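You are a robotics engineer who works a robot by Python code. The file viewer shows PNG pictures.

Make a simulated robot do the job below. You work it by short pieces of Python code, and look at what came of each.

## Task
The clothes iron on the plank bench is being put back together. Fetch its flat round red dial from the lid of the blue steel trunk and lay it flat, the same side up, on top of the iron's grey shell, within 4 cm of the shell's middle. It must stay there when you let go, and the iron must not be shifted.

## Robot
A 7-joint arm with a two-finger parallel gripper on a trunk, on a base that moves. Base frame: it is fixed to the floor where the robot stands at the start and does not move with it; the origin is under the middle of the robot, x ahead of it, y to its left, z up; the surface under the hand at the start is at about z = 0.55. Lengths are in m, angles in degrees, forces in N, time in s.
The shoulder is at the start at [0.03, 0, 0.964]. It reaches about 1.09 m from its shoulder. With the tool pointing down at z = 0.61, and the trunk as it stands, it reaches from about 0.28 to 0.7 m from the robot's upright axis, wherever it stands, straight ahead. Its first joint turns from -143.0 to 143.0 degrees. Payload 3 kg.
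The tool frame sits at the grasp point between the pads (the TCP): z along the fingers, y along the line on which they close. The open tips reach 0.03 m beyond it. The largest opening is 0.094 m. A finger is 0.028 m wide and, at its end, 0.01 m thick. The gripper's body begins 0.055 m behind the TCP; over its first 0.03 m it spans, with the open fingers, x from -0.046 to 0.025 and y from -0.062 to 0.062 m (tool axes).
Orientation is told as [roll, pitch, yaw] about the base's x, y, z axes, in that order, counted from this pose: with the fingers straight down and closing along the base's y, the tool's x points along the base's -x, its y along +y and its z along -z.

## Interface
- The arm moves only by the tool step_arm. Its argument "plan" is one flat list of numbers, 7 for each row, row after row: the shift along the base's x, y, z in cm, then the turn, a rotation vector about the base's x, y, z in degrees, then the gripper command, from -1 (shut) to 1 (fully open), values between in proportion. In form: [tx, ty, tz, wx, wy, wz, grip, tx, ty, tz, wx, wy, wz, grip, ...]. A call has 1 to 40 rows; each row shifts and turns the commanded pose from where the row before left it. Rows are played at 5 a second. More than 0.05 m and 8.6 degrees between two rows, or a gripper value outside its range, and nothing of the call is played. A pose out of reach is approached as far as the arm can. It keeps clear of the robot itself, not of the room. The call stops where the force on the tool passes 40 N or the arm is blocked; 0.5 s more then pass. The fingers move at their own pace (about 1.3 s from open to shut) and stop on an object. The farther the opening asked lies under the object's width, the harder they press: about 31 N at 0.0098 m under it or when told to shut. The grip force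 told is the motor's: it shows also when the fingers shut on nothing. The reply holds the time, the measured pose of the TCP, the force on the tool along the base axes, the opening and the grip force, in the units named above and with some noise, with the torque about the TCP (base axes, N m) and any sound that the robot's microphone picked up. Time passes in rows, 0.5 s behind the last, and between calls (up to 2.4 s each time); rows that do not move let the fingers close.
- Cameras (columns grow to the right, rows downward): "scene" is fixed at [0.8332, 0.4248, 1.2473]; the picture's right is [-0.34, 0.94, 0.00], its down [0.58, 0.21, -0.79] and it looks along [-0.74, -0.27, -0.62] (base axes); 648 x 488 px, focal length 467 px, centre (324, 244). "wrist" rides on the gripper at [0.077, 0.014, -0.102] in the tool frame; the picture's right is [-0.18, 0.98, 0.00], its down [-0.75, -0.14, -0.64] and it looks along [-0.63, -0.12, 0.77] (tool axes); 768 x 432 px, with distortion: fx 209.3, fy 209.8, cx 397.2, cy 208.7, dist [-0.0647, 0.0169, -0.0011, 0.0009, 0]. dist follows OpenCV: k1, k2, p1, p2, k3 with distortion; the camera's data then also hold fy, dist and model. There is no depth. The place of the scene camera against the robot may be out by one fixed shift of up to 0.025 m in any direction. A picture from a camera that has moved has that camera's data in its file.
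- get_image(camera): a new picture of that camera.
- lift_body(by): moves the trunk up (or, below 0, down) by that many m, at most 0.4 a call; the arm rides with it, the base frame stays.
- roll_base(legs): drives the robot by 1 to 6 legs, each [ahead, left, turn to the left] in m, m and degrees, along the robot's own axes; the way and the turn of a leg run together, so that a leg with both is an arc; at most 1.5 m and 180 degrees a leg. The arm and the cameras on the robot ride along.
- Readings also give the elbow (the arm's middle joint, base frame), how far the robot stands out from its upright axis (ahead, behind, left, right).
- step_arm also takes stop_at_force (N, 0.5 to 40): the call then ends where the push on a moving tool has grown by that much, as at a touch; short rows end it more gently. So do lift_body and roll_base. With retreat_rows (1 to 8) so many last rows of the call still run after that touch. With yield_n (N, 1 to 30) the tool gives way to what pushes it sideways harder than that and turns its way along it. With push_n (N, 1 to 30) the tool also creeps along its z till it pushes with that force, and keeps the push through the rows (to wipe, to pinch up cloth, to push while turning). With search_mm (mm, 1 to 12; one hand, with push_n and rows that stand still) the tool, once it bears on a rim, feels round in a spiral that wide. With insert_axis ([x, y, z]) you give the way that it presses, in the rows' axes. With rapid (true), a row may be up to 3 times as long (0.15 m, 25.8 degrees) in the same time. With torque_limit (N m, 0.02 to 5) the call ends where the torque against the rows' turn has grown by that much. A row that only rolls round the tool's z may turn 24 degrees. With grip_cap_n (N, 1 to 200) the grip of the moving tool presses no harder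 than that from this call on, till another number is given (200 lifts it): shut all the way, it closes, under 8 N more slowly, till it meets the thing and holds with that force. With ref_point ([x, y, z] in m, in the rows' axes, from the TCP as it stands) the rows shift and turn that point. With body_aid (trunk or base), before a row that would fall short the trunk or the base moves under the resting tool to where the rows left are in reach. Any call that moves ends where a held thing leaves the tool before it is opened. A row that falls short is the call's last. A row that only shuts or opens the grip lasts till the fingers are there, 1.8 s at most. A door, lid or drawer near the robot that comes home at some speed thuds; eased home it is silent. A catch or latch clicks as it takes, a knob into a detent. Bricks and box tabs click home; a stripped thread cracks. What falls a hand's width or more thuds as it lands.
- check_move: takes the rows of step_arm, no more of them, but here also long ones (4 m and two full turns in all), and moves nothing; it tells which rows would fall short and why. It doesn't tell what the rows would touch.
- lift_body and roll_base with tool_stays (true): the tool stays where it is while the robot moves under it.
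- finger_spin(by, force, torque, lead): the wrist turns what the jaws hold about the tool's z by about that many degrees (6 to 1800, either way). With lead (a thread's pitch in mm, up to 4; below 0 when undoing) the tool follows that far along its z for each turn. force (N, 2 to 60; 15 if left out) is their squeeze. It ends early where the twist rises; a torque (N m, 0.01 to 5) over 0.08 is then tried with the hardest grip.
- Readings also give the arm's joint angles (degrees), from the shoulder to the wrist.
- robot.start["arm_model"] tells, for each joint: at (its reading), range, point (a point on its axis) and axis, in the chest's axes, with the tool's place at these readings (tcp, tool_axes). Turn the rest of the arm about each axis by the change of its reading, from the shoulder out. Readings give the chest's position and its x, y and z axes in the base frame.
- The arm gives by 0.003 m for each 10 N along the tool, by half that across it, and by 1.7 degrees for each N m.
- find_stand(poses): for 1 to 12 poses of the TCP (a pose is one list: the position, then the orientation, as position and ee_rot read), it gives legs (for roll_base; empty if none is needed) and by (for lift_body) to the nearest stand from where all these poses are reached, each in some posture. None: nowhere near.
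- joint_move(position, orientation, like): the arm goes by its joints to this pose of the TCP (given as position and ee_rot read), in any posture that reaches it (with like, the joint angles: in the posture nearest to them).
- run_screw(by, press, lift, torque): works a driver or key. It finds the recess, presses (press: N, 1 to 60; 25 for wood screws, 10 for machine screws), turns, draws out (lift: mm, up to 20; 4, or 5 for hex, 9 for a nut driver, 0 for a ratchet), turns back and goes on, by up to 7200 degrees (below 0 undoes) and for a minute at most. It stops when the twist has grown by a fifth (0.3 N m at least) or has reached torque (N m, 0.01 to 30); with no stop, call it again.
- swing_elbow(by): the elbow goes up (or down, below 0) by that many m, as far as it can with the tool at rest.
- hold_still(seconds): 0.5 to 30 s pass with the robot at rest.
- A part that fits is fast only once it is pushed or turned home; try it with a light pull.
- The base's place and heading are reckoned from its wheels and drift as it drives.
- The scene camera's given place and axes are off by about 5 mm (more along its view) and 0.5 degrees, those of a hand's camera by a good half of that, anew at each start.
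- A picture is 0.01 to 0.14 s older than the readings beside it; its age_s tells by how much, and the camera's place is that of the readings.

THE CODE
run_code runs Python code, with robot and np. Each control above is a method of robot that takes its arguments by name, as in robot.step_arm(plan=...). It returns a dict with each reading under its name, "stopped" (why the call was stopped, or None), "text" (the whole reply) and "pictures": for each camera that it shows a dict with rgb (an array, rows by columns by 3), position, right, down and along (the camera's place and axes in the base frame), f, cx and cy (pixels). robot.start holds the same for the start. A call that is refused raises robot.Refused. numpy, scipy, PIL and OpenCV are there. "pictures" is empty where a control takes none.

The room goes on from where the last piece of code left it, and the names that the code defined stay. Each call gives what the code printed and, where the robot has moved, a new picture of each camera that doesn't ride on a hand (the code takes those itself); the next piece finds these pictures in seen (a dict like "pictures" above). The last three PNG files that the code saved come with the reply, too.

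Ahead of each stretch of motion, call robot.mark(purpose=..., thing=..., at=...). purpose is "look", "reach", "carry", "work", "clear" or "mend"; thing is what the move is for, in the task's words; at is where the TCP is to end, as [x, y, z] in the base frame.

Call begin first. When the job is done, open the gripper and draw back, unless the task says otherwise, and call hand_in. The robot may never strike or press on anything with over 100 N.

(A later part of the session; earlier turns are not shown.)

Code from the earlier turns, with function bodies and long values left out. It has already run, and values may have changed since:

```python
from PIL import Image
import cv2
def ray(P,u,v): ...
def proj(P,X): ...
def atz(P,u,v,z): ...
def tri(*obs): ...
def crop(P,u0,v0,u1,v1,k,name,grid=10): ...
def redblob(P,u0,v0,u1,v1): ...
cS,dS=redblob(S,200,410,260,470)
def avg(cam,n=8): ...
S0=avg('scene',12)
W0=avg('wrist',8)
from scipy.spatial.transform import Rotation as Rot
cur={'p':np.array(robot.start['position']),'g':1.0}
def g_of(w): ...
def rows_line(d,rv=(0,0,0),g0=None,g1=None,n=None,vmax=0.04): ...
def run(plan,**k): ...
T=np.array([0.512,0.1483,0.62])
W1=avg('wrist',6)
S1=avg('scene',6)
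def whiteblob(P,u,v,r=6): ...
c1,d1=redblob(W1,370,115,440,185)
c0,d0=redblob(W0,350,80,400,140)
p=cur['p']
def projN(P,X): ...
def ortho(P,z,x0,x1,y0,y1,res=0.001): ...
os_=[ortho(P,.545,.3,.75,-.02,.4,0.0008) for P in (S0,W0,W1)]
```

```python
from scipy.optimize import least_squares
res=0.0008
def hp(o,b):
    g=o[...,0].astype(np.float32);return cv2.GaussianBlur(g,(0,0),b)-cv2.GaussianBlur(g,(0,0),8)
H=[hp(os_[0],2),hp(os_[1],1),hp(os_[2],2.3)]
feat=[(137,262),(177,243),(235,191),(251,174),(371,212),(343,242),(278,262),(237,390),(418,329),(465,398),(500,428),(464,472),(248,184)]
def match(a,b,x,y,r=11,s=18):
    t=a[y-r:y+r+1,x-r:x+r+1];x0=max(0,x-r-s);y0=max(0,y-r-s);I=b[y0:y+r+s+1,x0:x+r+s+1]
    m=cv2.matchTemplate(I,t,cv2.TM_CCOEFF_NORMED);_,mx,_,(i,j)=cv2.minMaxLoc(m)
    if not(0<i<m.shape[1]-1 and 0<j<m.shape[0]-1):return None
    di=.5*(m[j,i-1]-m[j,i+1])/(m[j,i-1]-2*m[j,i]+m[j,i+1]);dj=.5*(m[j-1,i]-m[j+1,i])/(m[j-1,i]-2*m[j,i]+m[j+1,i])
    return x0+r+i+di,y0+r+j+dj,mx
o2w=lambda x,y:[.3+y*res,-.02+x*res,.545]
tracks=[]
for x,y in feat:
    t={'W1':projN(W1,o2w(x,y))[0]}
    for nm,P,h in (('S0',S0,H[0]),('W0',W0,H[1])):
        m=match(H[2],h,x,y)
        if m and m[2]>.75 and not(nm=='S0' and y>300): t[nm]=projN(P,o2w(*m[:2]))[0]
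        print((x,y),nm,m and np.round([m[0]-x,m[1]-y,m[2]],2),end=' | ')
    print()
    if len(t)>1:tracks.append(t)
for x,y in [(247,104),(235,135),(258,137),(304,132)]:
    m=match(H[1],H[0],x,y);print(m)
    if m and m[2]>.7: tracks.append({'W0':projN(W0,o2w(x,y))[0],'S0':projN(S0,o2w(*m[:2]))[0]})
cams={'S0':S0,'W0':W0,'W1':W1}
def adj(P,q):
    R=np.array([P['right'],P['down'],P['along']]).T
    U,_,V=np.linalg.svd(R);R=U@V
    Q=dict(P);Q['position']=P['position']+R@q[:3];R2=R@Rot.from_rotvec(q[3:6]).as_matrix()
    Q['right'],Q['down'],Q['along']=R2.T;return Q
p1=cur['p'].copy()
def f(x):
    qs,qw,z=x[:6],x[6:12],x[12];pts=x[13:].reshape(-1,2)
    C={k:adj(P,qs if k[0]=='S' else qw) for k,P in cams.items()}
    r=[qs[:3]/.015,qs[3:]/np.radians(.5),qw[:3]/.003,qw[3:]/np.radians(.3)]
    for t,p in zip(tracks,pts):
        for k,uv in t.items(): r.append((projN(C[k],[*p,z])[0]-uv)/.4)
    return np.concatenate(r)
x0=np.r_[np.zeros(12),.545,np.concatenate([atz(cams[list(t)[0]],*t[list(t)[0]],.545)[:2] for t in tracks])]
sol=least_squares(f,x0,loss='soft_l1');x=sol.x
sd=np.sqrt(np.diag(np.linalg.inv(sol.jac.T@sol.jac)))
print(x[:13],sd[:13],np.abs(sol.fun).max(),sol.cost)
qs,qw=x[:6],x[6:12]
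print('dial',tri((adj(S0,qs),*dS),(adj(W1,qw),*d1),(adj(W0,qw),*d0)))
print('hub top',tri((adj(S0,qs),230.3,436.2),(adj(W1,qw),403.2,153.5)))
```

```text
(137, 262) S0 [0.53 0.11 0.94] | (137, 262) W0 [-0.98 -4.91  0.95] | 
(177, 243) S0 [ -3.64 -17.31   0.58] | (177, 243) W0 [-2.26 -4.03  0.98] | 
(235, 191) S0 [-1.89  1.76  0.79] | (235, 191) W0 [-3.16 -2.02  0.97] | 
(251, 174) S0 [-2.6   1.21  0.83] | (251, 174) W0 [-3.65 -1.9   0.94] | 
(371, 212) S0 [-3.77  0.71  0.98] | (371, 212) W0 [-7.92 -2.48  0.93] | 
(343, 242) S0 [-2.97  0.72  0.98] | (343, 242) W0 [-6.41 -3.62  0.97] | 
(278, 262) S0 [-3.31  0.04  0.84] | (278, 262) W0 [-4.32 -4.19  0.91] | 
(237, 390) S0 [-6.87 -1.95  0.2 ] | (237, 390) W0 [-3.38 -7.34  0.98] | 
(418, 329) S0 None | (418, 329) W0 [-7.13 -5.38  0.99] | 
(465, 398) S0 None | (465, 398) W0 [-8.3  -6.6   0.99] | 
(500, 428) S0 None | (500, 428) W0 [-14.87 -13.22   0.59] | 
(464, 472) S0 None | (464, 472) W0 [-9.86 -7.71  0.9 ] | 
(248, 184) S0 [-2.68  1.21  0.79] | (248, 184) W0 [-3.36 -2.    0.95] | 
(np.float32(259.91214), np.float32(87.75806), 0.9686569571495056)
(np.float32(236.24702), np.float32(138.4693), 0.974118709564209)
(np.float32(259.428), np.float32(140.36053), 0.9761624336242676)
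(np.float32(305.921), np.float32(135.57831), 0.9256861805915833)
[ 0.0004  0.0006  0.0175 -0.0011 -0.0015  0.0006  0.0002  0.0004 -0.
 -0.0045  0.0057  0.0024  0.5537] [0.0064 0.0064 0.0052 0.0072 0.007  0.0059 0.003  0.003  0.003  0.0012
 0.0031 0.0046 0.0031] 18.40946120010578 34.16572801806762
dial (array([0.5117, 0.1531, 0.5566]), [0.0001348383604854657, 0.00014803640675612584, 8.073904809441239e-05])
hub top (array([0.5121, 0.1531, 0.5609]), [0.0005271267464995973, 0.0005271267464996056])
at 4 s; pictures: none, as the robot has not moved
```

```python
robot.mark(purpose='reach',thing='red dial',at=[0.5122,0.153,0.584])
r=run(rows_line(np.array([0.5122,0.153,0.592])-cur['p'],n=4))
W2=avg('wrist',6);S2=avg('scene',6);p2=cur['p'].copy()
c2,d2=redblob(W2,355,125,440,210)
print(d2,cv2.fitEllipse(c2.astype(np.float32)),proj(adj(W2,qw),[0.5117,0.1531,0.5566]))
print(atz(adj(W2,qw),*d2,.5566))
crop(W2,320,110,490,240,8,'a.png')
```

```text
t: 4.8
position: [0.5112, 0.1529, 0.5916]
ee_rot: [0.0, 0.2, -0.1]
force: [0.3, -0.2, -0.6]
wrist_torque: [0.01, -0.04, -0.02]
opening: 0.068
gripper_force: 0.0
joint angles: [-13.4, 28.4, -3.7, 20.0, 2.3, 5.0, 18.7]
elbow: [0.4628, 0.1352, 1.0482]
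joints allow a turn about the tool's z of: [180.0, -220.0]
trunk travel left (down, up): [-0.056, 0.334]
robot x, y, heading: [0.0015, -0.0009, -0.1]
stands out: [0.57, 0.282, 0.254, 0.253]
chest position: [0.0026, 0.0019, 1.0478]
chest axes: [[1.0, 0.0, -0.0027], [0.0, 1.0, -0.0018], [0.0027, 0.0018, 1.0]]
[395.8029 168.063 ] ((395.80377197265625, 168.06439208984375), (50.63615417480469, 56.03960037231445), 99.18788146972656) [395.2787 170.2624]
[0.51   0.1538 0.5566]
at 5 s; pictures: scene, a.png
```

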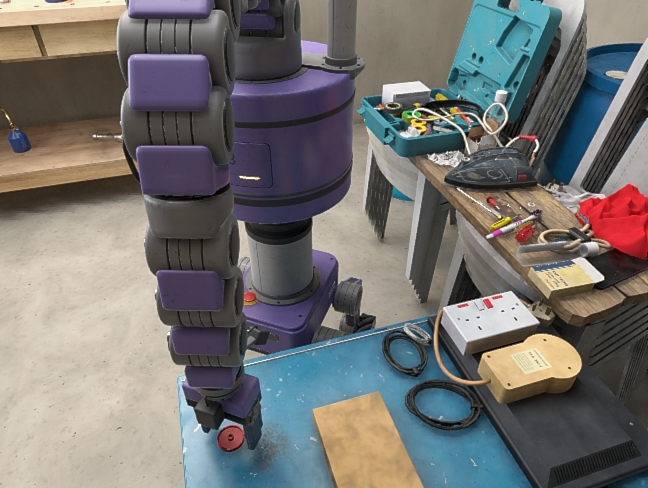

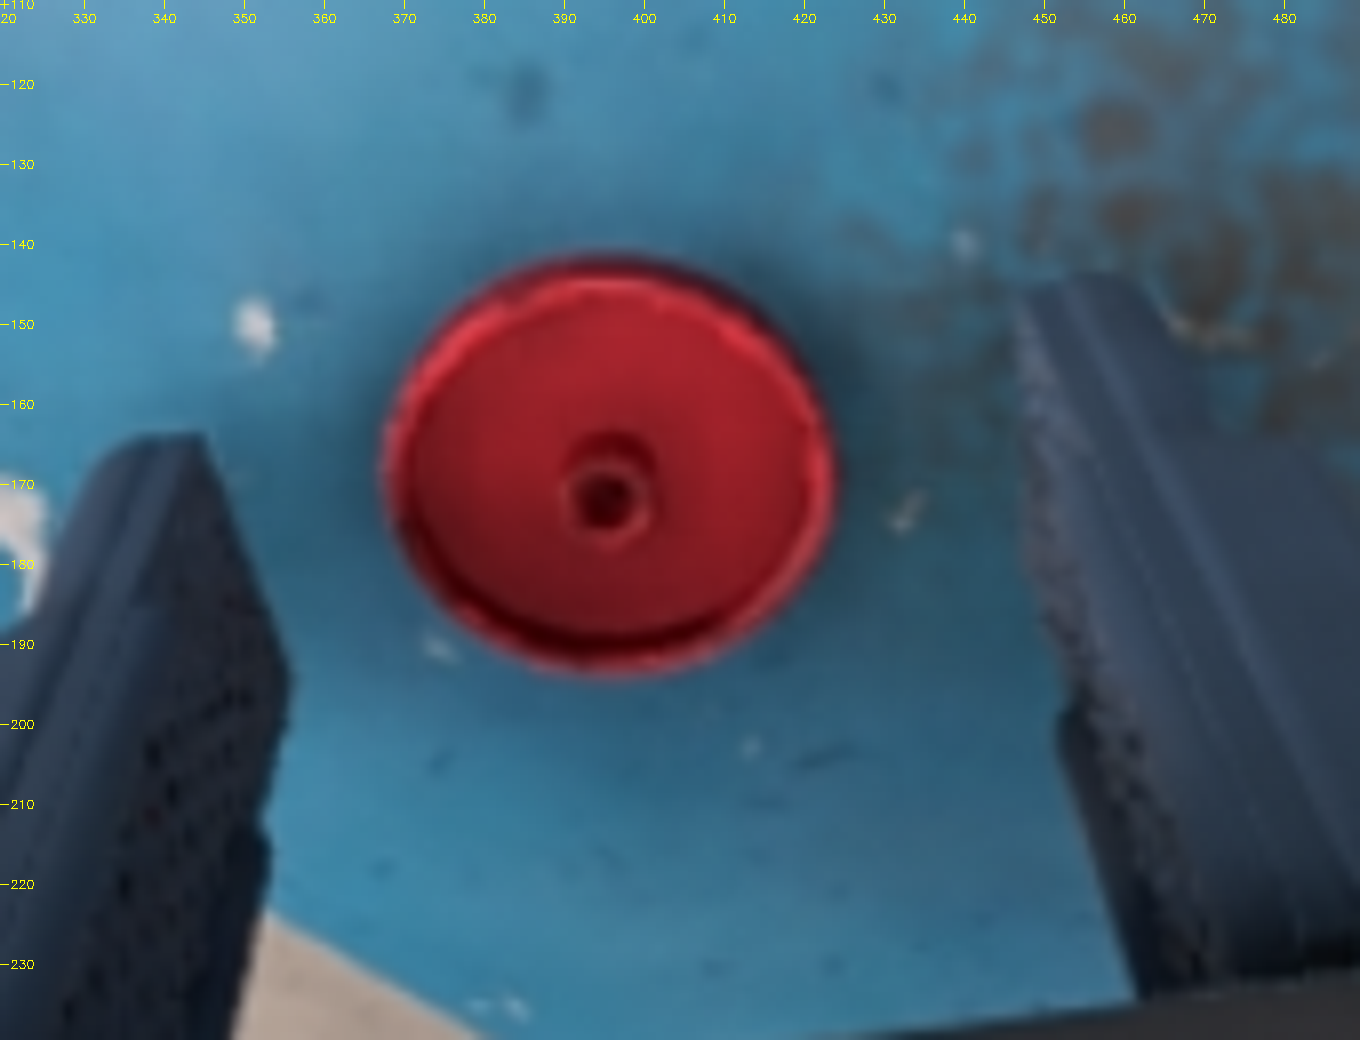

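```python
g=cur['g']
plan=[0,0,-0.15,0,0,0,g]*11+[0,0,0.1,0,0,0,g]
r=run(plan,stop_at_force=2.5,retreat_rows=1)
W3=avg('wrist',6);p3=cur['p'].copy()
crop(W3,320,110,490,240,8,'a.png')
```

```text
t: 7.7
position: [0.5108, 0.1547, 0.5808]
ee_rot: [0.0, 0.2, -0.1]
force: [-0.6, 0.2, -0.1]
wrist_torque: [0.0, 0.04, 0.01]
opening: 0.068
gripper_force: 0.1
joint angles: [-13.3, 29.1, -3.8, 19.5, 1.4, 4.9, 19.6]
elbow: [0.462, 0.1374, 1.0393]
joints allow a turn about the tool's z of: [180.0, -220.0]
a touch in row 11; it went on from row 12
trunk travel left (down, up): [-0.056, 0.334]
robot x, y, heading: [0.0015, -0.0009, -0.1]
stands out: [0.569, 0.282, 0.254, 0.253]
chest position: [0.0026, 0.0018, 1.0478]
chest axes: [[1.0, 0.0, -0.0028], [0.0, 1.0, -0.0017], [0.0028, 0.0017, 1.0]]
at 8 s; pictures: scene, a.png
```

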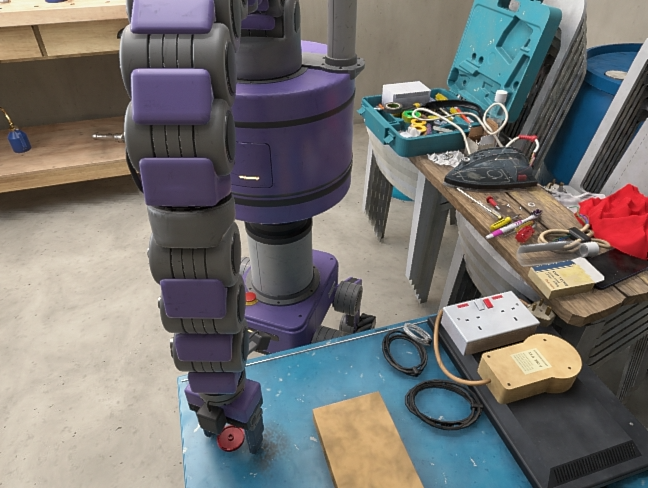

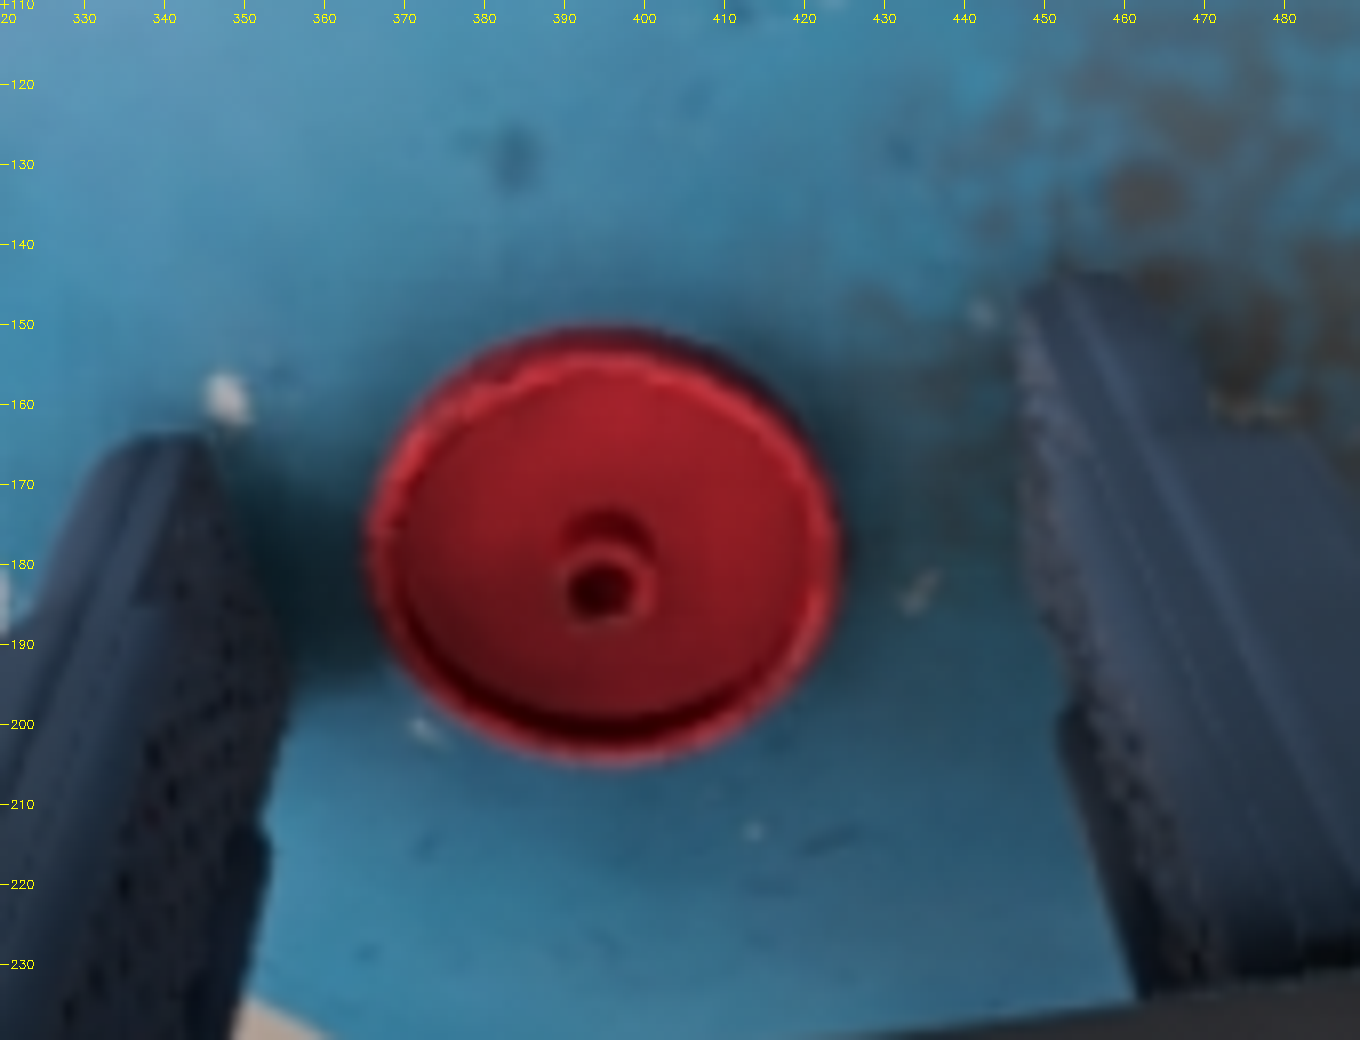

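```python
r=run([0,0,0,0,0,0,-1],grip_cap_n=12)
W4=avg('wrist',6);S4=avg('scene',6);p4=cur['p'].copy()
crop(W4,320,110,490,240,8,'a.png')
```

```text
t: 9.7
position: [0.51, 0.1539, 0.5813]
ee_rot: [0.0, -0.1, -0.2]
force: [0.6, -0.1, -0.2]
mean force: [0.09, -0.01, 0.1]
wrist_torque: [-0.02, 0.02, -0.01]
opening: 0.0402
gripper_force: 9.9
joint angles: [-13.3, 29.0, -3.8, 19.7, 1.8, 4.7, 19.1]
elbow: [0.4639, 0.134, 1.0394]
joints allow a turn about the tool's z of: [180.0, -220.0]
trunk travel left (down, up): [-0.056, 0.334]
robot x, y, heading: [0.0015, -0.0009, -0.1]
stands out: [0.568, 0.282, 0.254, 0.253]
chest position: [0.0025, 0.0019, 1.0478]
chest axes: [[1.0, 0.0, -0.0026], [0.0, 1.0, -0.0018], [0.0026, 0.0018, 1.0]]
at 10 s; pictures: scene, a.png
```

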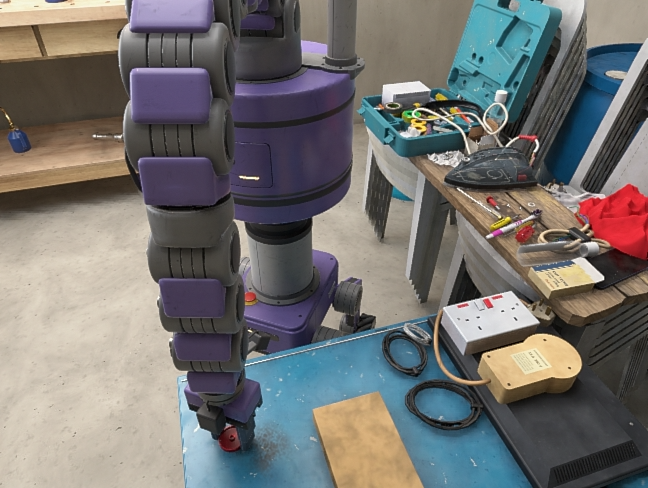

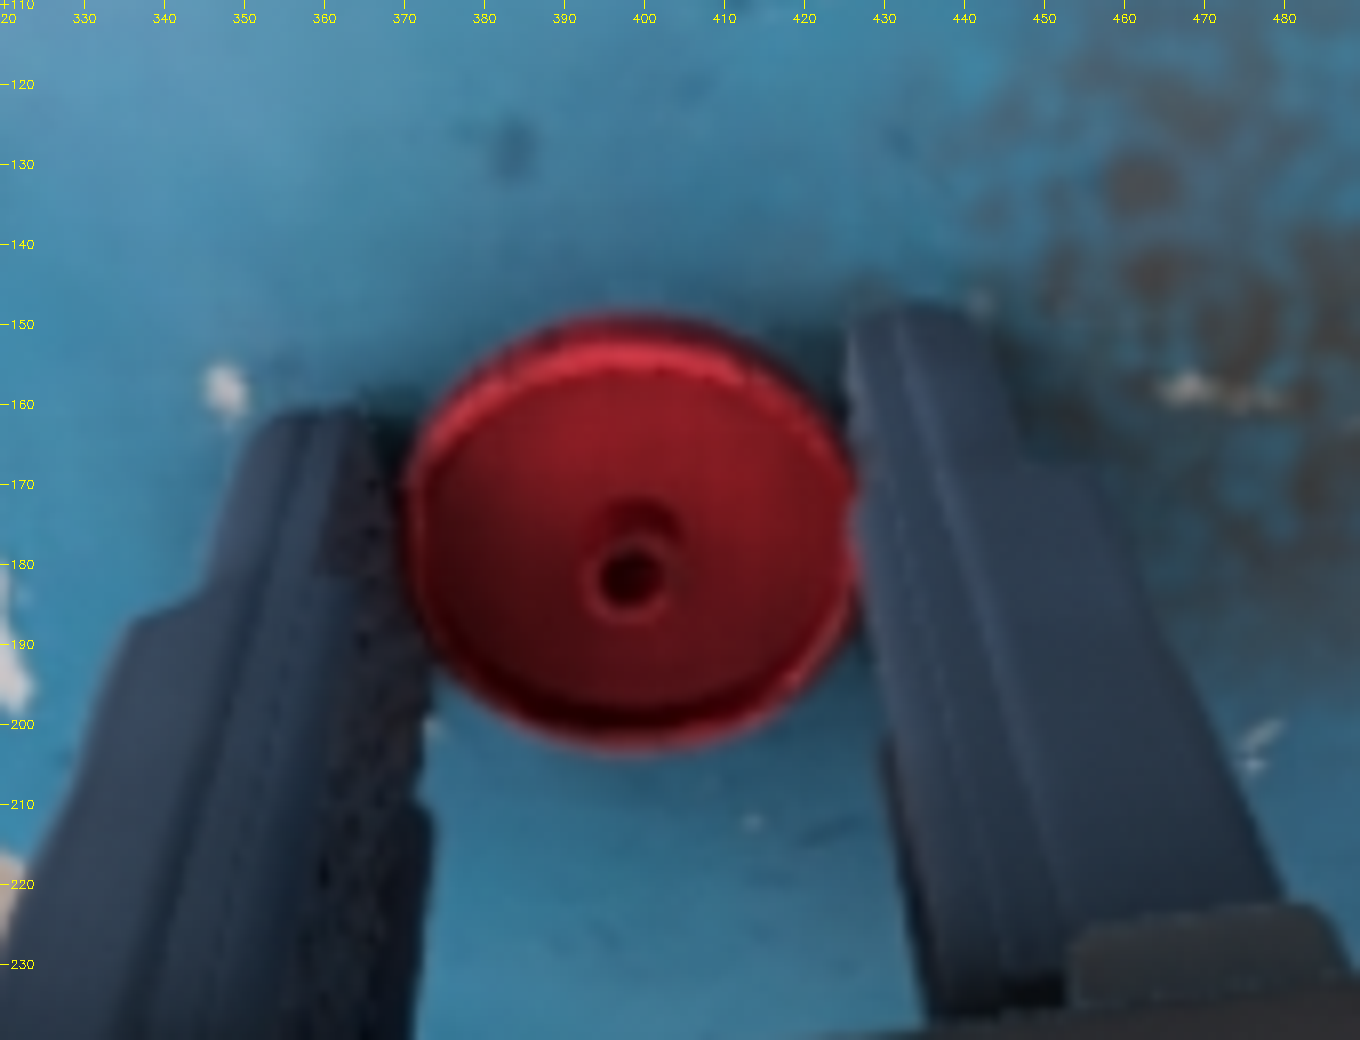

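```python
tracks=[t for i,t in enumerate(tracks) if i!=len(tracks)-4]
def f2(x): return np.r_[f(x),(x[12]-.55)/.0007]
x0=np.r_[np.zeros(12),.55,np.concatenate([atz(cams[list(t)[0]],*t[list(t)[0]],.55)[:2] for t in tracks])]
sol=least_squares(f2,x0,loss='soft_l1');x=sol.x;print(x[:13],np.abs(sol.fun).max());qs,qw=x[:6],x[6:12]
SA=adj(S0,qs)
print('feet',atz(SA,421,302,0),atz(SA,381,241,0))
for z in (.55,.6,.65,.7,.75):
    print(z,'pen',np.linalg.norm(atz(SA,486,237,z)-atz(SA,541,211,z)).round(3),'benchcorner',atz(SA,574,318,z),'tip',atz(SA,444,183,z),'top',atz(SA,497,152,z+.06),'legtop',atz(SA,420,170,z-.1),'sock',np.linalg.norm(atz(SA,442,307,z)-atz(SA,511,291,z)).round(3))
def arc_plan(p0,p1,yaw,n,zfun,sfun=None,g=-1):
    t=np.linspace(0,1,n+1);s=sfun(t) if sfun else 3*t**2-2*t**3
    c=np.array([0.03,0.])
    a0,a1=[np.arctan2(*(p[:2]-c)[::-1]) for p in (p0,p1)];r0,r1=[np.linalg.norm(p[:2]-c) for p in (p0,p1)]
    a=a0+(a1-a0)*s;rr=r0+(r1-r0)*s
    P=np.c_[c[0]+rr*np.cos(a),c[1]+rr*np.sin(a),p0[2]+(p1[2]-p0[2])*zfun(t)]
    plan=[]
    for i in range(n): plan+=list((P[i+1]-P[i])*100)+[0,0,yaw*(s[i+1]-s[i]),g]
    return [float(v) for v in plan],P
sm=lambda t:3*np.clip(t,0,1)**2-2*np.clip(t,0,1)**3
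plan,P=arc_plan(cur['p'],np.array([0.0,0.47,0.93]),85,30,lambda t:sm(t/.6),lambda t:sm((t-.17)/.83))
print(P);print(np.abs(np.array(plan).reshape(-1,7)).max(0),np.linalg.norm(np.diff(P,axis=0),axis=1).max())
print(robot.check_move(plan=plan+[-20,0,-10,0,0,20,-1,-10,0,-10,0,0,0,-1])['text'])
```

```text
[-0.0014  0.0028  0.0157 -0.      0.0009 -0.001   0.0002 -0.0015  0.0025
 -0.0044  0.0067  0.0013  0.5501] 1.377622137937209
feet [-0.4527  0.3383  0.    ] [-0.7602  0.1063  0.    ]
0.55 pen 0.208 benchcorner [0.0555 0.6674 0.55  ] tip [-0.3797  0.3465  0.55  ] top [-0.5034  0.4705  0.61  ] legtop [-0.614   0.2457  0.45  ] sock 0.162
0.6 pen 0.192 benchcorner [0.1115 0.6494 0.6   ] tip [-0.2919  0.3519  0.6   ] top [-0.3973  0.4665  0.66  ] legtop [-0.5225  0.2568  0.5   ] sock 0.15
0.65 pen 0.177 benchcorner [0.1676 0.6313 0.65  ] tip [-0.2041  0.3572  0.65  ] top [-0.2912  0.4624  0.71  ] legtop [-0.4309  0.2679  0.55  ] sock 0.138
0.7 pen 0.162 benchcorner [0.2236 0.6133 0.7   ] tip [-0.1163  0.3626  0.7   ] top [-0.1851  0.4584  0.76  ] legtop [-0.3394  0.279   0.6   ] sock 0.126
0.75 pen 0.147 benchcorner [0.2796 0.5952 0.75  ] tip [-0.0285  0.3679  0.75  ] top [-0.079   0.4543  0.81  ] legtop [-0.2479  0.2901  0.65  ] sock 0.115
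[[ 0.51    0.1539  0.5813]
 [ 0.51    0.1539  0.5844]
 [ 0.51    0.1539  0.5933]
 [ 0.51    0.1539  0.6071]
 [ 0.51    0.1539  0.6253]
 [ 0.51    0.1539  0.6471]
 [ 0.5091  0.1563  0.6717]
 [ 0.506   0.1642  0.6985]
 [ 0.5006  0.1771  0.7267]
 [ 0.4927  0.1943  0.7557]
 [ 0.4822  0.2151  0.7846]
 [ 0.4687  0.2386  0.8128]
 [ 0.4521  0.264   0.8396]
 [ 0.4322  0.2906  0.8642]
 [ 0.4091  0.3173  0.886 ]
 [ 0.383   0.3435  0.9042]
 [ 0.354   0.3684  0.918 ]
 [ 0.3227  0.3913  0.9269]
 [ 0.2895  0.4116  0.93  ]
 [ 0.2552  0.4291  0.93  ]
 [ 0.2204  0.4436  0.93  ]
 [ 0.1859  0.4548  0.93  ]
 [ 0.1525  0.4631  0.93  ]
 [ 0.1208  0.4686  0.93  ]
 [ 0.0916  0.4718  0.93  ]
 [ 0.0656  0.4731  0.93  ]
 [ 0.0432  0.4731  0.93  ]
 [ 0.0249  0.4723  0.93  ]
 [ 0.0114  0.4712  0.93  ]
 [ 0.0029  0.4703  0.93  ]
 [-0.      0.47    0.93  ]]
[3.4791 2.6768 2.8939 0.     0.     5.1176 1.    ] 0.04151007042831671
would fall short: row 24, 25, 26, 27, 28, 29, 30, 31, 32 (row 24: the arm would meet the robot's body; short by 0.029 m and 4.0 degrees; the last pose is in reach with the trunk moved by 0.15 m; with body_aid the robot looks for a place from which the rows are in reach)
at 10 s; pictures: scene
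```

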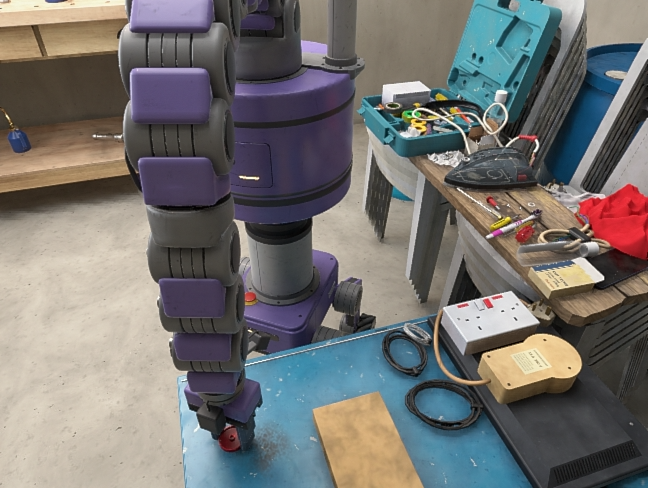

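```python
crop(S0,170,220,480,400,5,'a.png',20)
print('wheel R',atz(adj(W0,qw),277,10,.04),'wheel L',atz(SA,362,322,.06))
print('trunk edge',atz(SA,178,377,.55),atz(SA,300,346,.55),atz(SA,428,317,.55))
for pz in ([[-0.29,0.46,0.74,0,0,106],[-0.08,0.455,0.84,0,0,106],[-0.19,0.46,0.93,0,0,106]],):
    print(robot.find_stand(poses=pz))
plan,P=arc_plan(cur['p'],np.array([0.385,0.287,0.93]),32,16,lambda t:sm(t),lambda t:sm((t-.25)/.75))
print(P,np.linalg.norm(np.diff(P,axis=0),axis=1).max())
print(robot.check_move(plan=plan)['text'])
# the same later rows, as seen from a base turned by 60 degrees
Rz=lambda a:Rot.from_euler('z',a,degrees=True).as_matrix()
for tgt in ([-0.29,0.46,0.74],[-0.19,0.46,0.79],[-0.08,.455,.84],[-0.39,.47,.69]):
    d=Rz(-60)@np.array(tgt)-P[-1]
    print(tgt,robot.check_move(plan=plan+[*map(float,d*100),0,0,14,-1])['text'])
```

```text
wheel R [ 0.2427 -0.177   0.04  ] wheel L [-0.229   0.1738  0.06  ]
trunk edge [0.4431 0.0113 0.55  ] [0.3067 0.1849 0.55  ] [0.1522 0.3955 0.55  ]
{'stopped': None, 'text': 'legs: [[-0.075, -0.15, 0.0]]\nby: 0.0', 'legs': [[-0.075, -0.15, 0.0]], 'by': 0.0, 'pictures': {}}
[[0.51   0.1539 0.5813]
 [0.51   0.1539 0.5852]
 [0.51   0.1539 0.5963]
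 [0.51   0.1539 0.6135]
 [0.51   0.1539 0.6358]
 [0.508  0.1571 0.6622]
 [0.5023 0.1658 0.6916]
 [0.4934 0.1787 0.7231]
 [0.4817 0.1942 0.7557]
 [0.4679 0.2112 0.7882]
 [0.4526 0.2282 0.8197]
 [0.4367 0.2442 0.8491]
 [0.4211 0.2585 0.8755]
 [0.407  0.2704 0.8978]
 [0.3955 0.2793 0.915 ]
 [0.3878 0.285  0.9261]
 [0.385  0.287  0.93  ]] 0.03917534715109304
every row is in reach
[-0.29, 0.46, 0.74] every row is in reach
[-0.19, 0.46, 0.79] every row is in reach
[-0.08, 0.455, 0.84] every row is in reach
[-0.39, 0.47, 0.69] every row is in reach
at 10 s; pictures: scene, a.png
```

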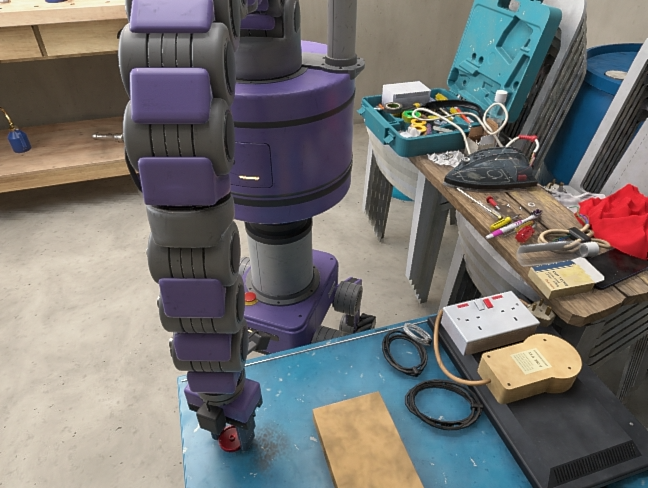

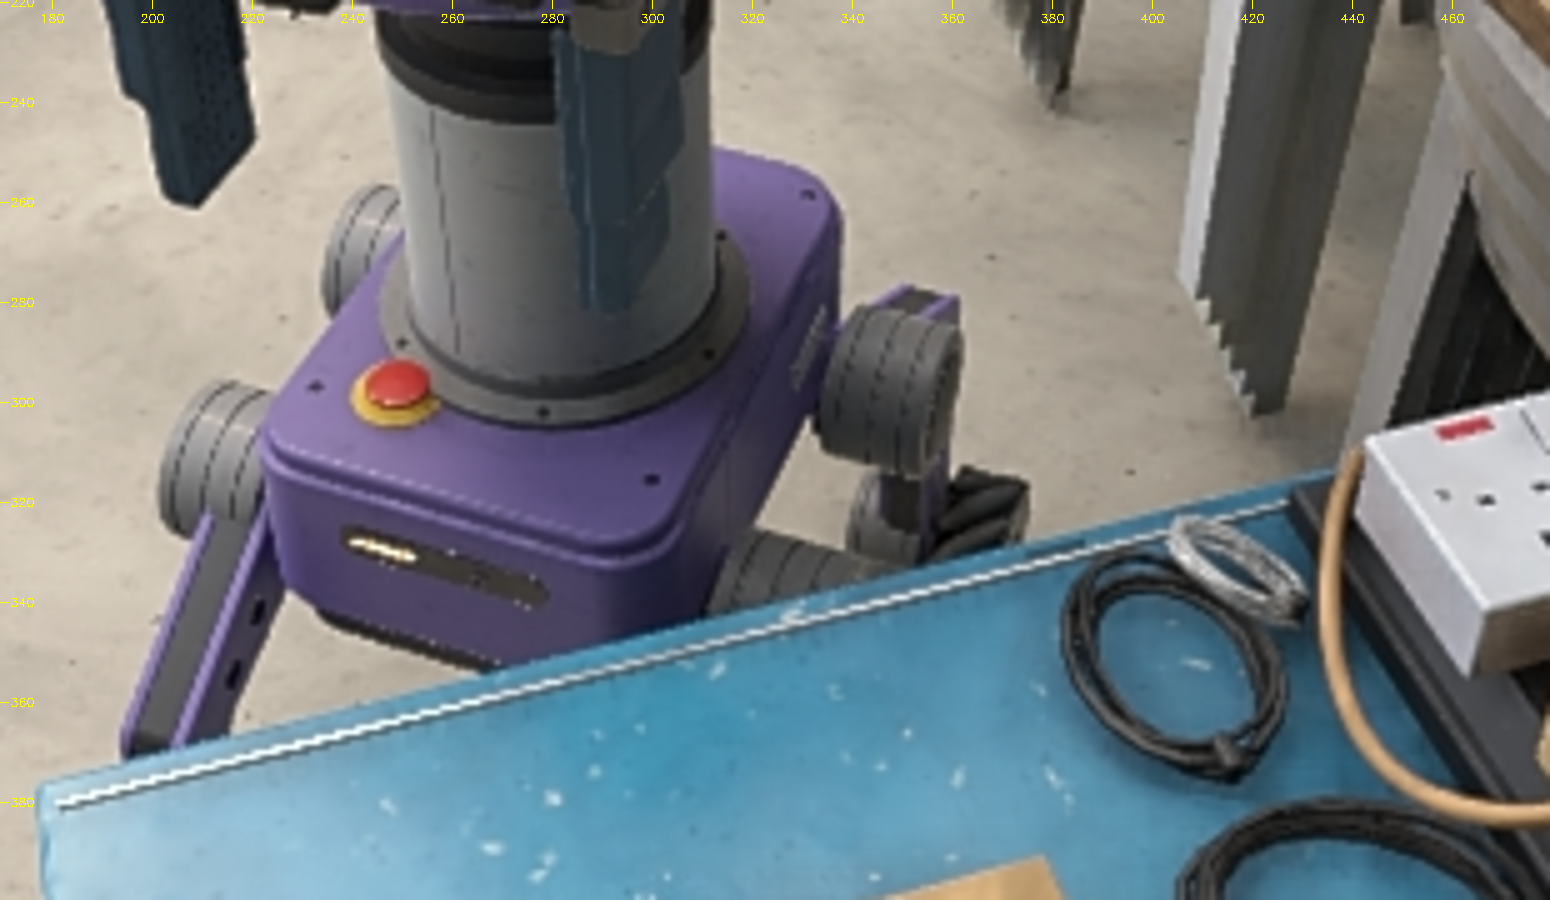

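```python
for lift in (0.15,0.22,0.3):
  for tgt in ([-0.08,0.46,0.93],[-0.19,0.46,0.93],[-0.19,0.46,0.79],[-0.29,0.46,0.85],[-0.29,0.46,0.74],[-0.39,.47,.69]):
    t=np.array(tgt)-[0,0,lift]
    plan,P=arc_plan(cur['p'],t,106,30,lambda t:sm(t/.4))
    print(lift,tgt,robot.check_move(plan=plan)['text'][:260])
```

```text
0.15 [-0.08, 0.46, 0.93] would fall short: row 21, 23, 24, 25, 26, 27, 28, 29 (row 21: the arm would meet the robot's body; short by 0.03 m and 4.0 degrees; no clear posture reaches the last pose from here; it does with the base -0.071 m ahead and -0.071 to the left; it does with the 
0.15 [-0.19, 0.46, 0.93] would fall short: row 20, 21, 22, 23, 24, 25, 26, 27, 28, 29 (row 20: the arm would meet the robot's body; short by 0.008 m and 1.0 degrees; the last pose is in reach with the trunk moved by 0.2 m; with body_aid the robot looks for a place from which the rows 
0.15 [-0.19, 0.46, 0.79] every row is in reach
0.15 [-0.29, 0.46, 0.85] every row is in reach
0.15 [-0.29, 0.46, 0.74] every row is in reach
0.15 [-0.39, 0.47, 0.69] would fall short: row 22, 23, 24, 25, 26, 27, 28, 29, 30 (row 22: the arm would meet the robot's body; short by 0.049 m and 4.0 degrees; no clear posture reaches the last pose from here; it does with the base 0.0 m ahead and 0.45 to the left; with body_aid the
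0.22 [-0.08, 0.46, 0.93] would fall short: row 26, 27, 28, 29 (row 26: the arm would meet the robot's body; short by 0.013 m and 2.0 degrees; the last pose is in reach with the trunk moved by 0.05 m; with body_aid the robot looks for a place from which the rows are in reach)
0.22 [-0.19, 0.46, 0.93] would fall short: row 25, 26, 27, 28, 29 (row 25: the arm would meet the robot's body; short by 0.008 m and 1.0 degrees; no clear posture reaches the last pose from here; it does with the base 0.0 m ahead and -0.1 to the left; it does with the tool turned by [
0.22 [-0.19, 0.46, 0.79] every row is in reach
0.22 [-0.29, 0.46, 0.85] every row is in reach
0.22 [-0.29, 0.46, 0.74] would fall short: row 25, 26, 27, 28, 29 (row 25: the arm would meet the robot's body; short by 0.004 m and 0.0 degrees; the last pose is in reach with the trunk moved by -0.05 m; with body_aid the robot looks for a place from which the rows are in reach)
0.22 [-0.39, 0.47, 0.69] would fall short: row 13, 14, 15, 16, 17, 18, 19, 20, 21, 22, 23, 24, 25, 26, 27, 28, 29, 30 (row 13: joint 2 at its end (1 is at the shoulder); short by 0.018 m and 2.0 degrees; no clear posture reaches the last pose from here; it does with the base 0.0 m ahe
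0.3 [-0.08, 0.46, 0.93] every row is in reach
0.3 [-0.19, 0.46, 0.93] every row is in reach
0.3 [-0.19, 0.46, 0.79] every row is in reach
0.3 [-0.29, 0.46, 0.85] every row is in reach
0.3 [-0.29, 0.46, 0.74] would fall short: row 11, 12, 22, 23, 24, 25, 26, 27, 28 (row 11: joint 2 at its end (1 is at the shoulder); short by 0.045 m and 5.0 degrees; no clear posture reaches the last pose from here; it does with the base -0.3 m ahead and 0.0 to the left; with body_a
0.3 [-0.39, 0.47, 0.69] would fall short: row 8, 9, 10, 11, 12, 13, 14, 15, 16, 17, 18, 19, 20, 21, 22, 23, 24, 25, 26, 27, 28, 29, 30 (row 8: joint 2 at its end (1 is at the shoulder); short by 0.031 m and 3.0 degrees; no clear posture reaches the last pose from here; with body_aid
at 10 s; pictures: scene
```

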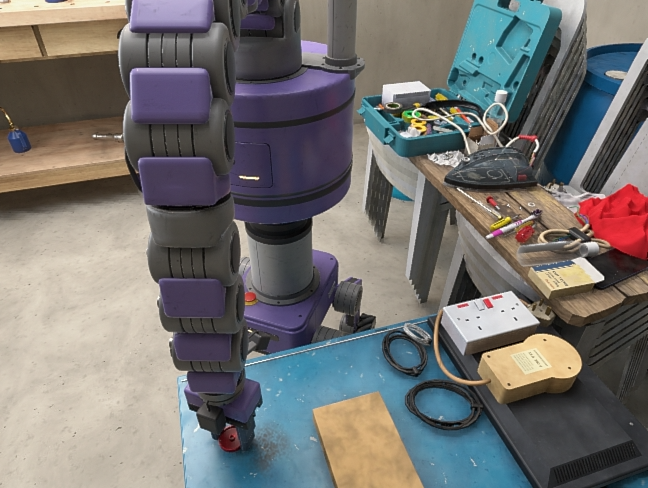

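```python
plan,P=arc_plan(cur['p'],np.array([0.39,0.347,0.90]),47,17,lambda t:sm(t/.9),lambda t:sm((t-.2)/.8))
print(np.linalg.norm(np.diff(P,axis=0),axis=1).max(),np.abs(np.array(plan).reshape(-1,7)).max(0))
ok=robot.check_move(plan=plan)['text'];print(ok)
for tgt in ([-0.29,0.46,0.74],[-0.19,0.46,0.79],[-0.39,.47,.69]):
    d=Rz(-55)@(np.array(tgt)-[-.09,-.07,0])-P[-1]
    print(tgt,robot.check_move(plan=plan+[*map(float,d*100),0,0,4,-1])['text'])
assert ok.startswith('every')
robot.mark(purpose='carry',thing='red dial',at=[-0.15,0.45,0.90])
r=run(plan)
W5=avg('wrist',6);S5=avg('scene',6);p5=cur['p'].copy()
Image.fromarray(W5['rgb']).resize((1536,864),Image.LANCZOS).save('w.png')
```

```text
0.03887531379362971 [1.413  2.1673 3.1189 0.     0.     5.1644 1.    ]
every row is in reach
[-0.29, 0.46, 0.74] every row is in reach
[-0.19, 0.46, 0.79] every row is in reach
[-0.39, 0.47, 0.69] every row is in reach
t: 13.4
position: [0.3905, 0.3466, 0.9004]
ee_rot: [-0.2, 0.0, 47.0]
force: [0.8, 0.3, -0.2]
wrist_torque: [0.02, 0.0, 0.03]
opening: 0.0402
gripper_force: 10.1
joint angles: [-42.5, 13.6, -1.9, 25.2, 4.3, 12.7, -5.4]
elbow: [0.2937, 0.2614, 1.3253]
joints allow a turn about the tool's z of: [200.0, -190.0]
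trunk travel left (down, up): [-0.056, 0.334]
robot x, y, heading: [0.0015, -0.0009, -0.1]
stands out: [0.456, 0.282, 0.414, 0.253]
chest position: [0.0015, 0.002, 1.048]
chest axes: [[1.0, 0.0, -0.0017], [0.0, 1.0, -0.003], [0.0017, 0.003, 1.0]]
at 13 s; pictures: scene, w.png
```

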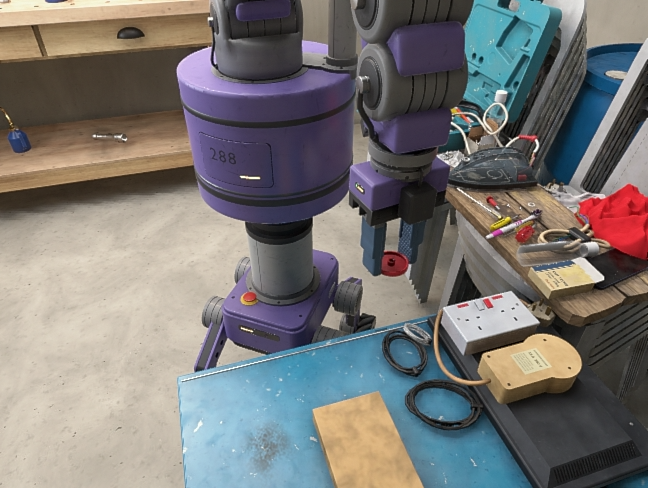

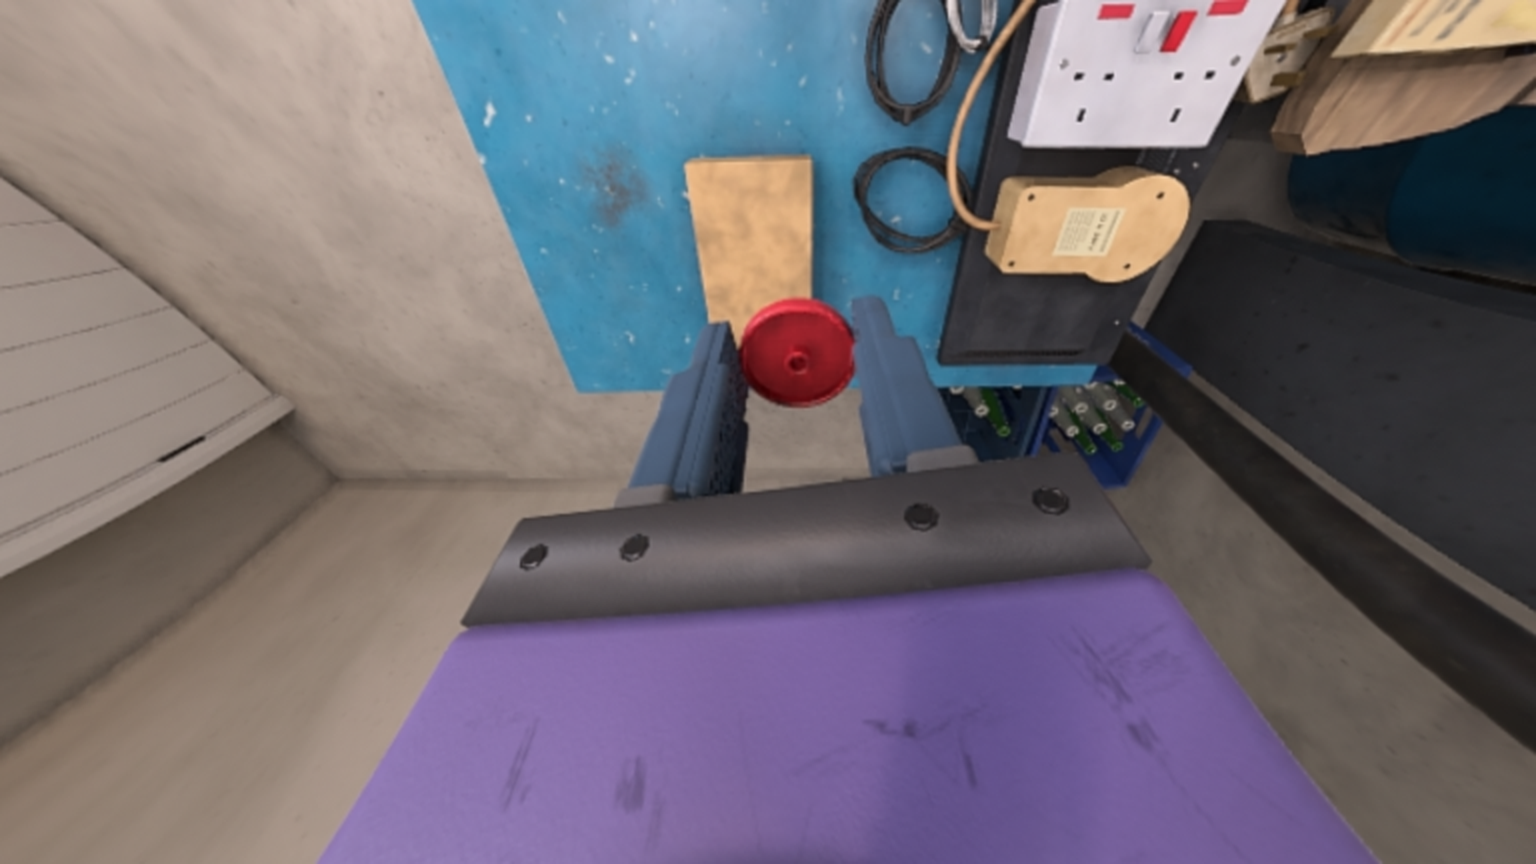

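```python
A5=adj(W5,qw)
print('bench corner',tri((SA,575,318),(A5,650,67)))
print('box corner low',tri((SA,548,298),(A5,666,28)))
print('socket',tri((SA,465,341),(A5,512,73)))
print('held dial',tri((adj(S5,qs),393.5,263.5),(A5,399,176)),p5)
crop(W5,600,0,768,110,7,'a.png');crop(S0,510,240,648,340,8,'b.png')
```

```text
bench corner (array([0.1077, 0.6532, 0.6005]), [0.0029551620698478154, 0.0029551620698479277])
box corner low (array([0.0901, 0.6014, 0.6164]), [0.0014193732450037192, 0.001419373245003593])
socket (array([0.2557, 0.4682, 0.6241]), [0.0024936813169084884, 0.002493681316908461])
held dial (array([0.3906, 0.3515, 0.8677]), [0.0005226937672332346, 0.0005226937672331708]) [0.3905 0.3466 0.9004]
at 13 s; pictures: a.png, b.png
```

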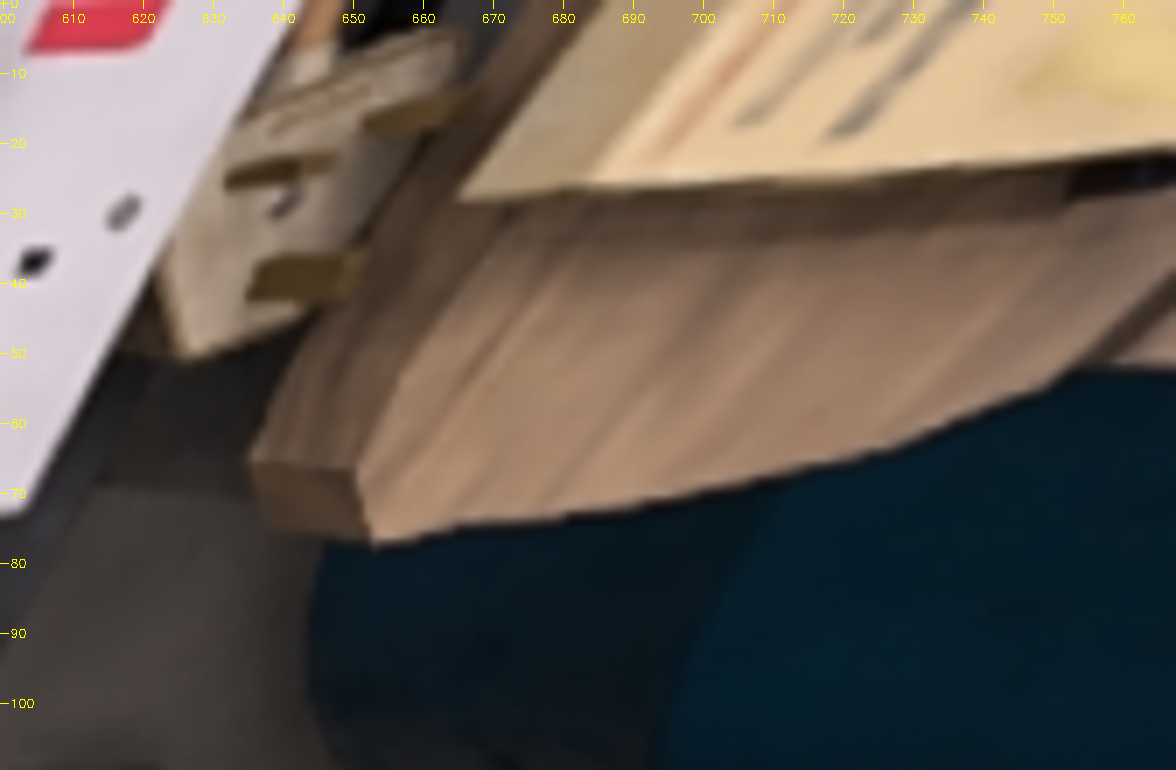

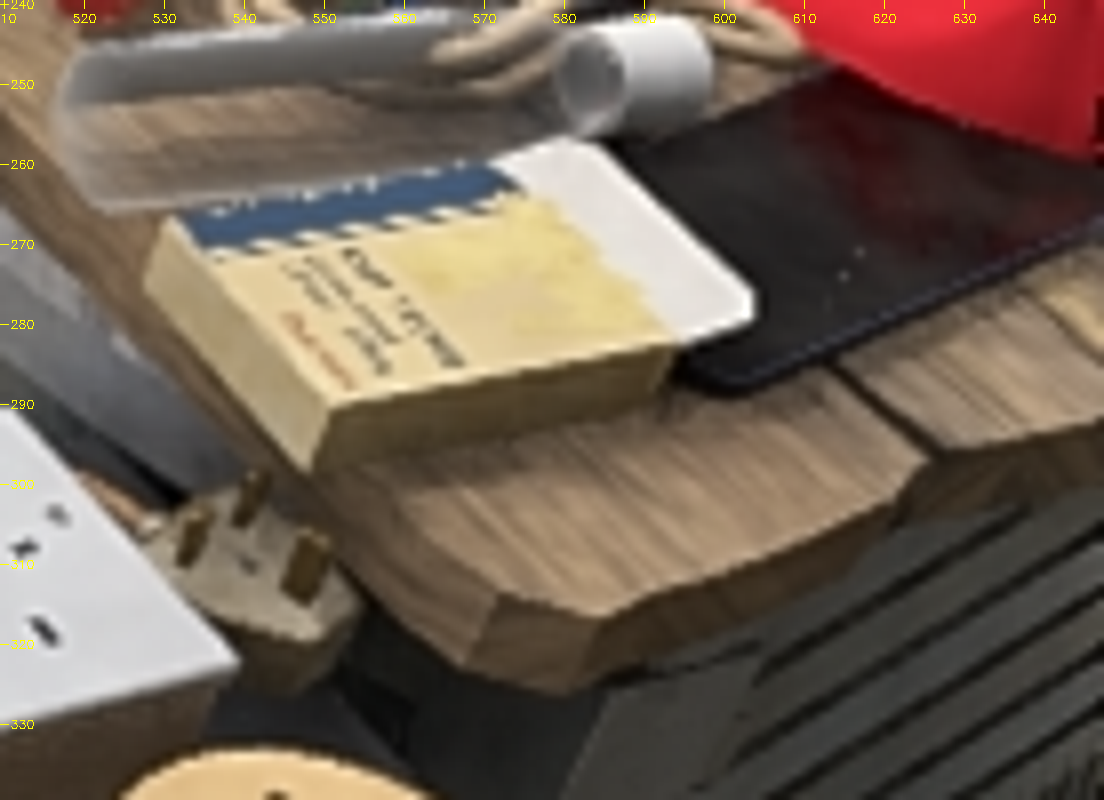

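```python
robot.mark(purpose='carry',thing='red dial',at=[-0.205,0.44,0.90])
r=robot.roll_base(legs=[[-0.17,0.0,55.0]]);print(r['text']);cur['p']=np.array(r['position']);cur['r']=r
W6=avg('wrist',8);S6=avg('scene',8);p6=cur['p'].copy()
Image.fromarray(W6['rgb']).resize((1536,864),Image.LANCZOS).save('w.png')
```

```text
t: 16.1
position: [-0.209, 0.4423, 0.9001]
ee_rot: [0.1, 0.3, 102.2]
force: [-0.1, 0.2, -0.4]
wrist_torque: [-0.02, 0.01, 0.0]
opening: 0.0402
gripper_force: 10.2
joint angles: [-42.4, 13.6, -1.7, 25.2, 4.2, 12.9, -5.7]
elbow: [-0.1922, 0.3132, 1.3244]
trunk travel left (down, up): [-0.056, 0.334]
robot x, y, heading: [-0.1446, -0.0722, 55.3]
stands out: [0.458, 0.292, 0.413, 0.262]
chest position: [-0.1493, -0.0742, 1.0475]
chest axes: [[0.57, 0.8217, -0.0014], [-0.8217, 0.57, -0.0033], [-0.002, 0.003, 1.0]]
at 16 s; pictures: scene, w.png
```

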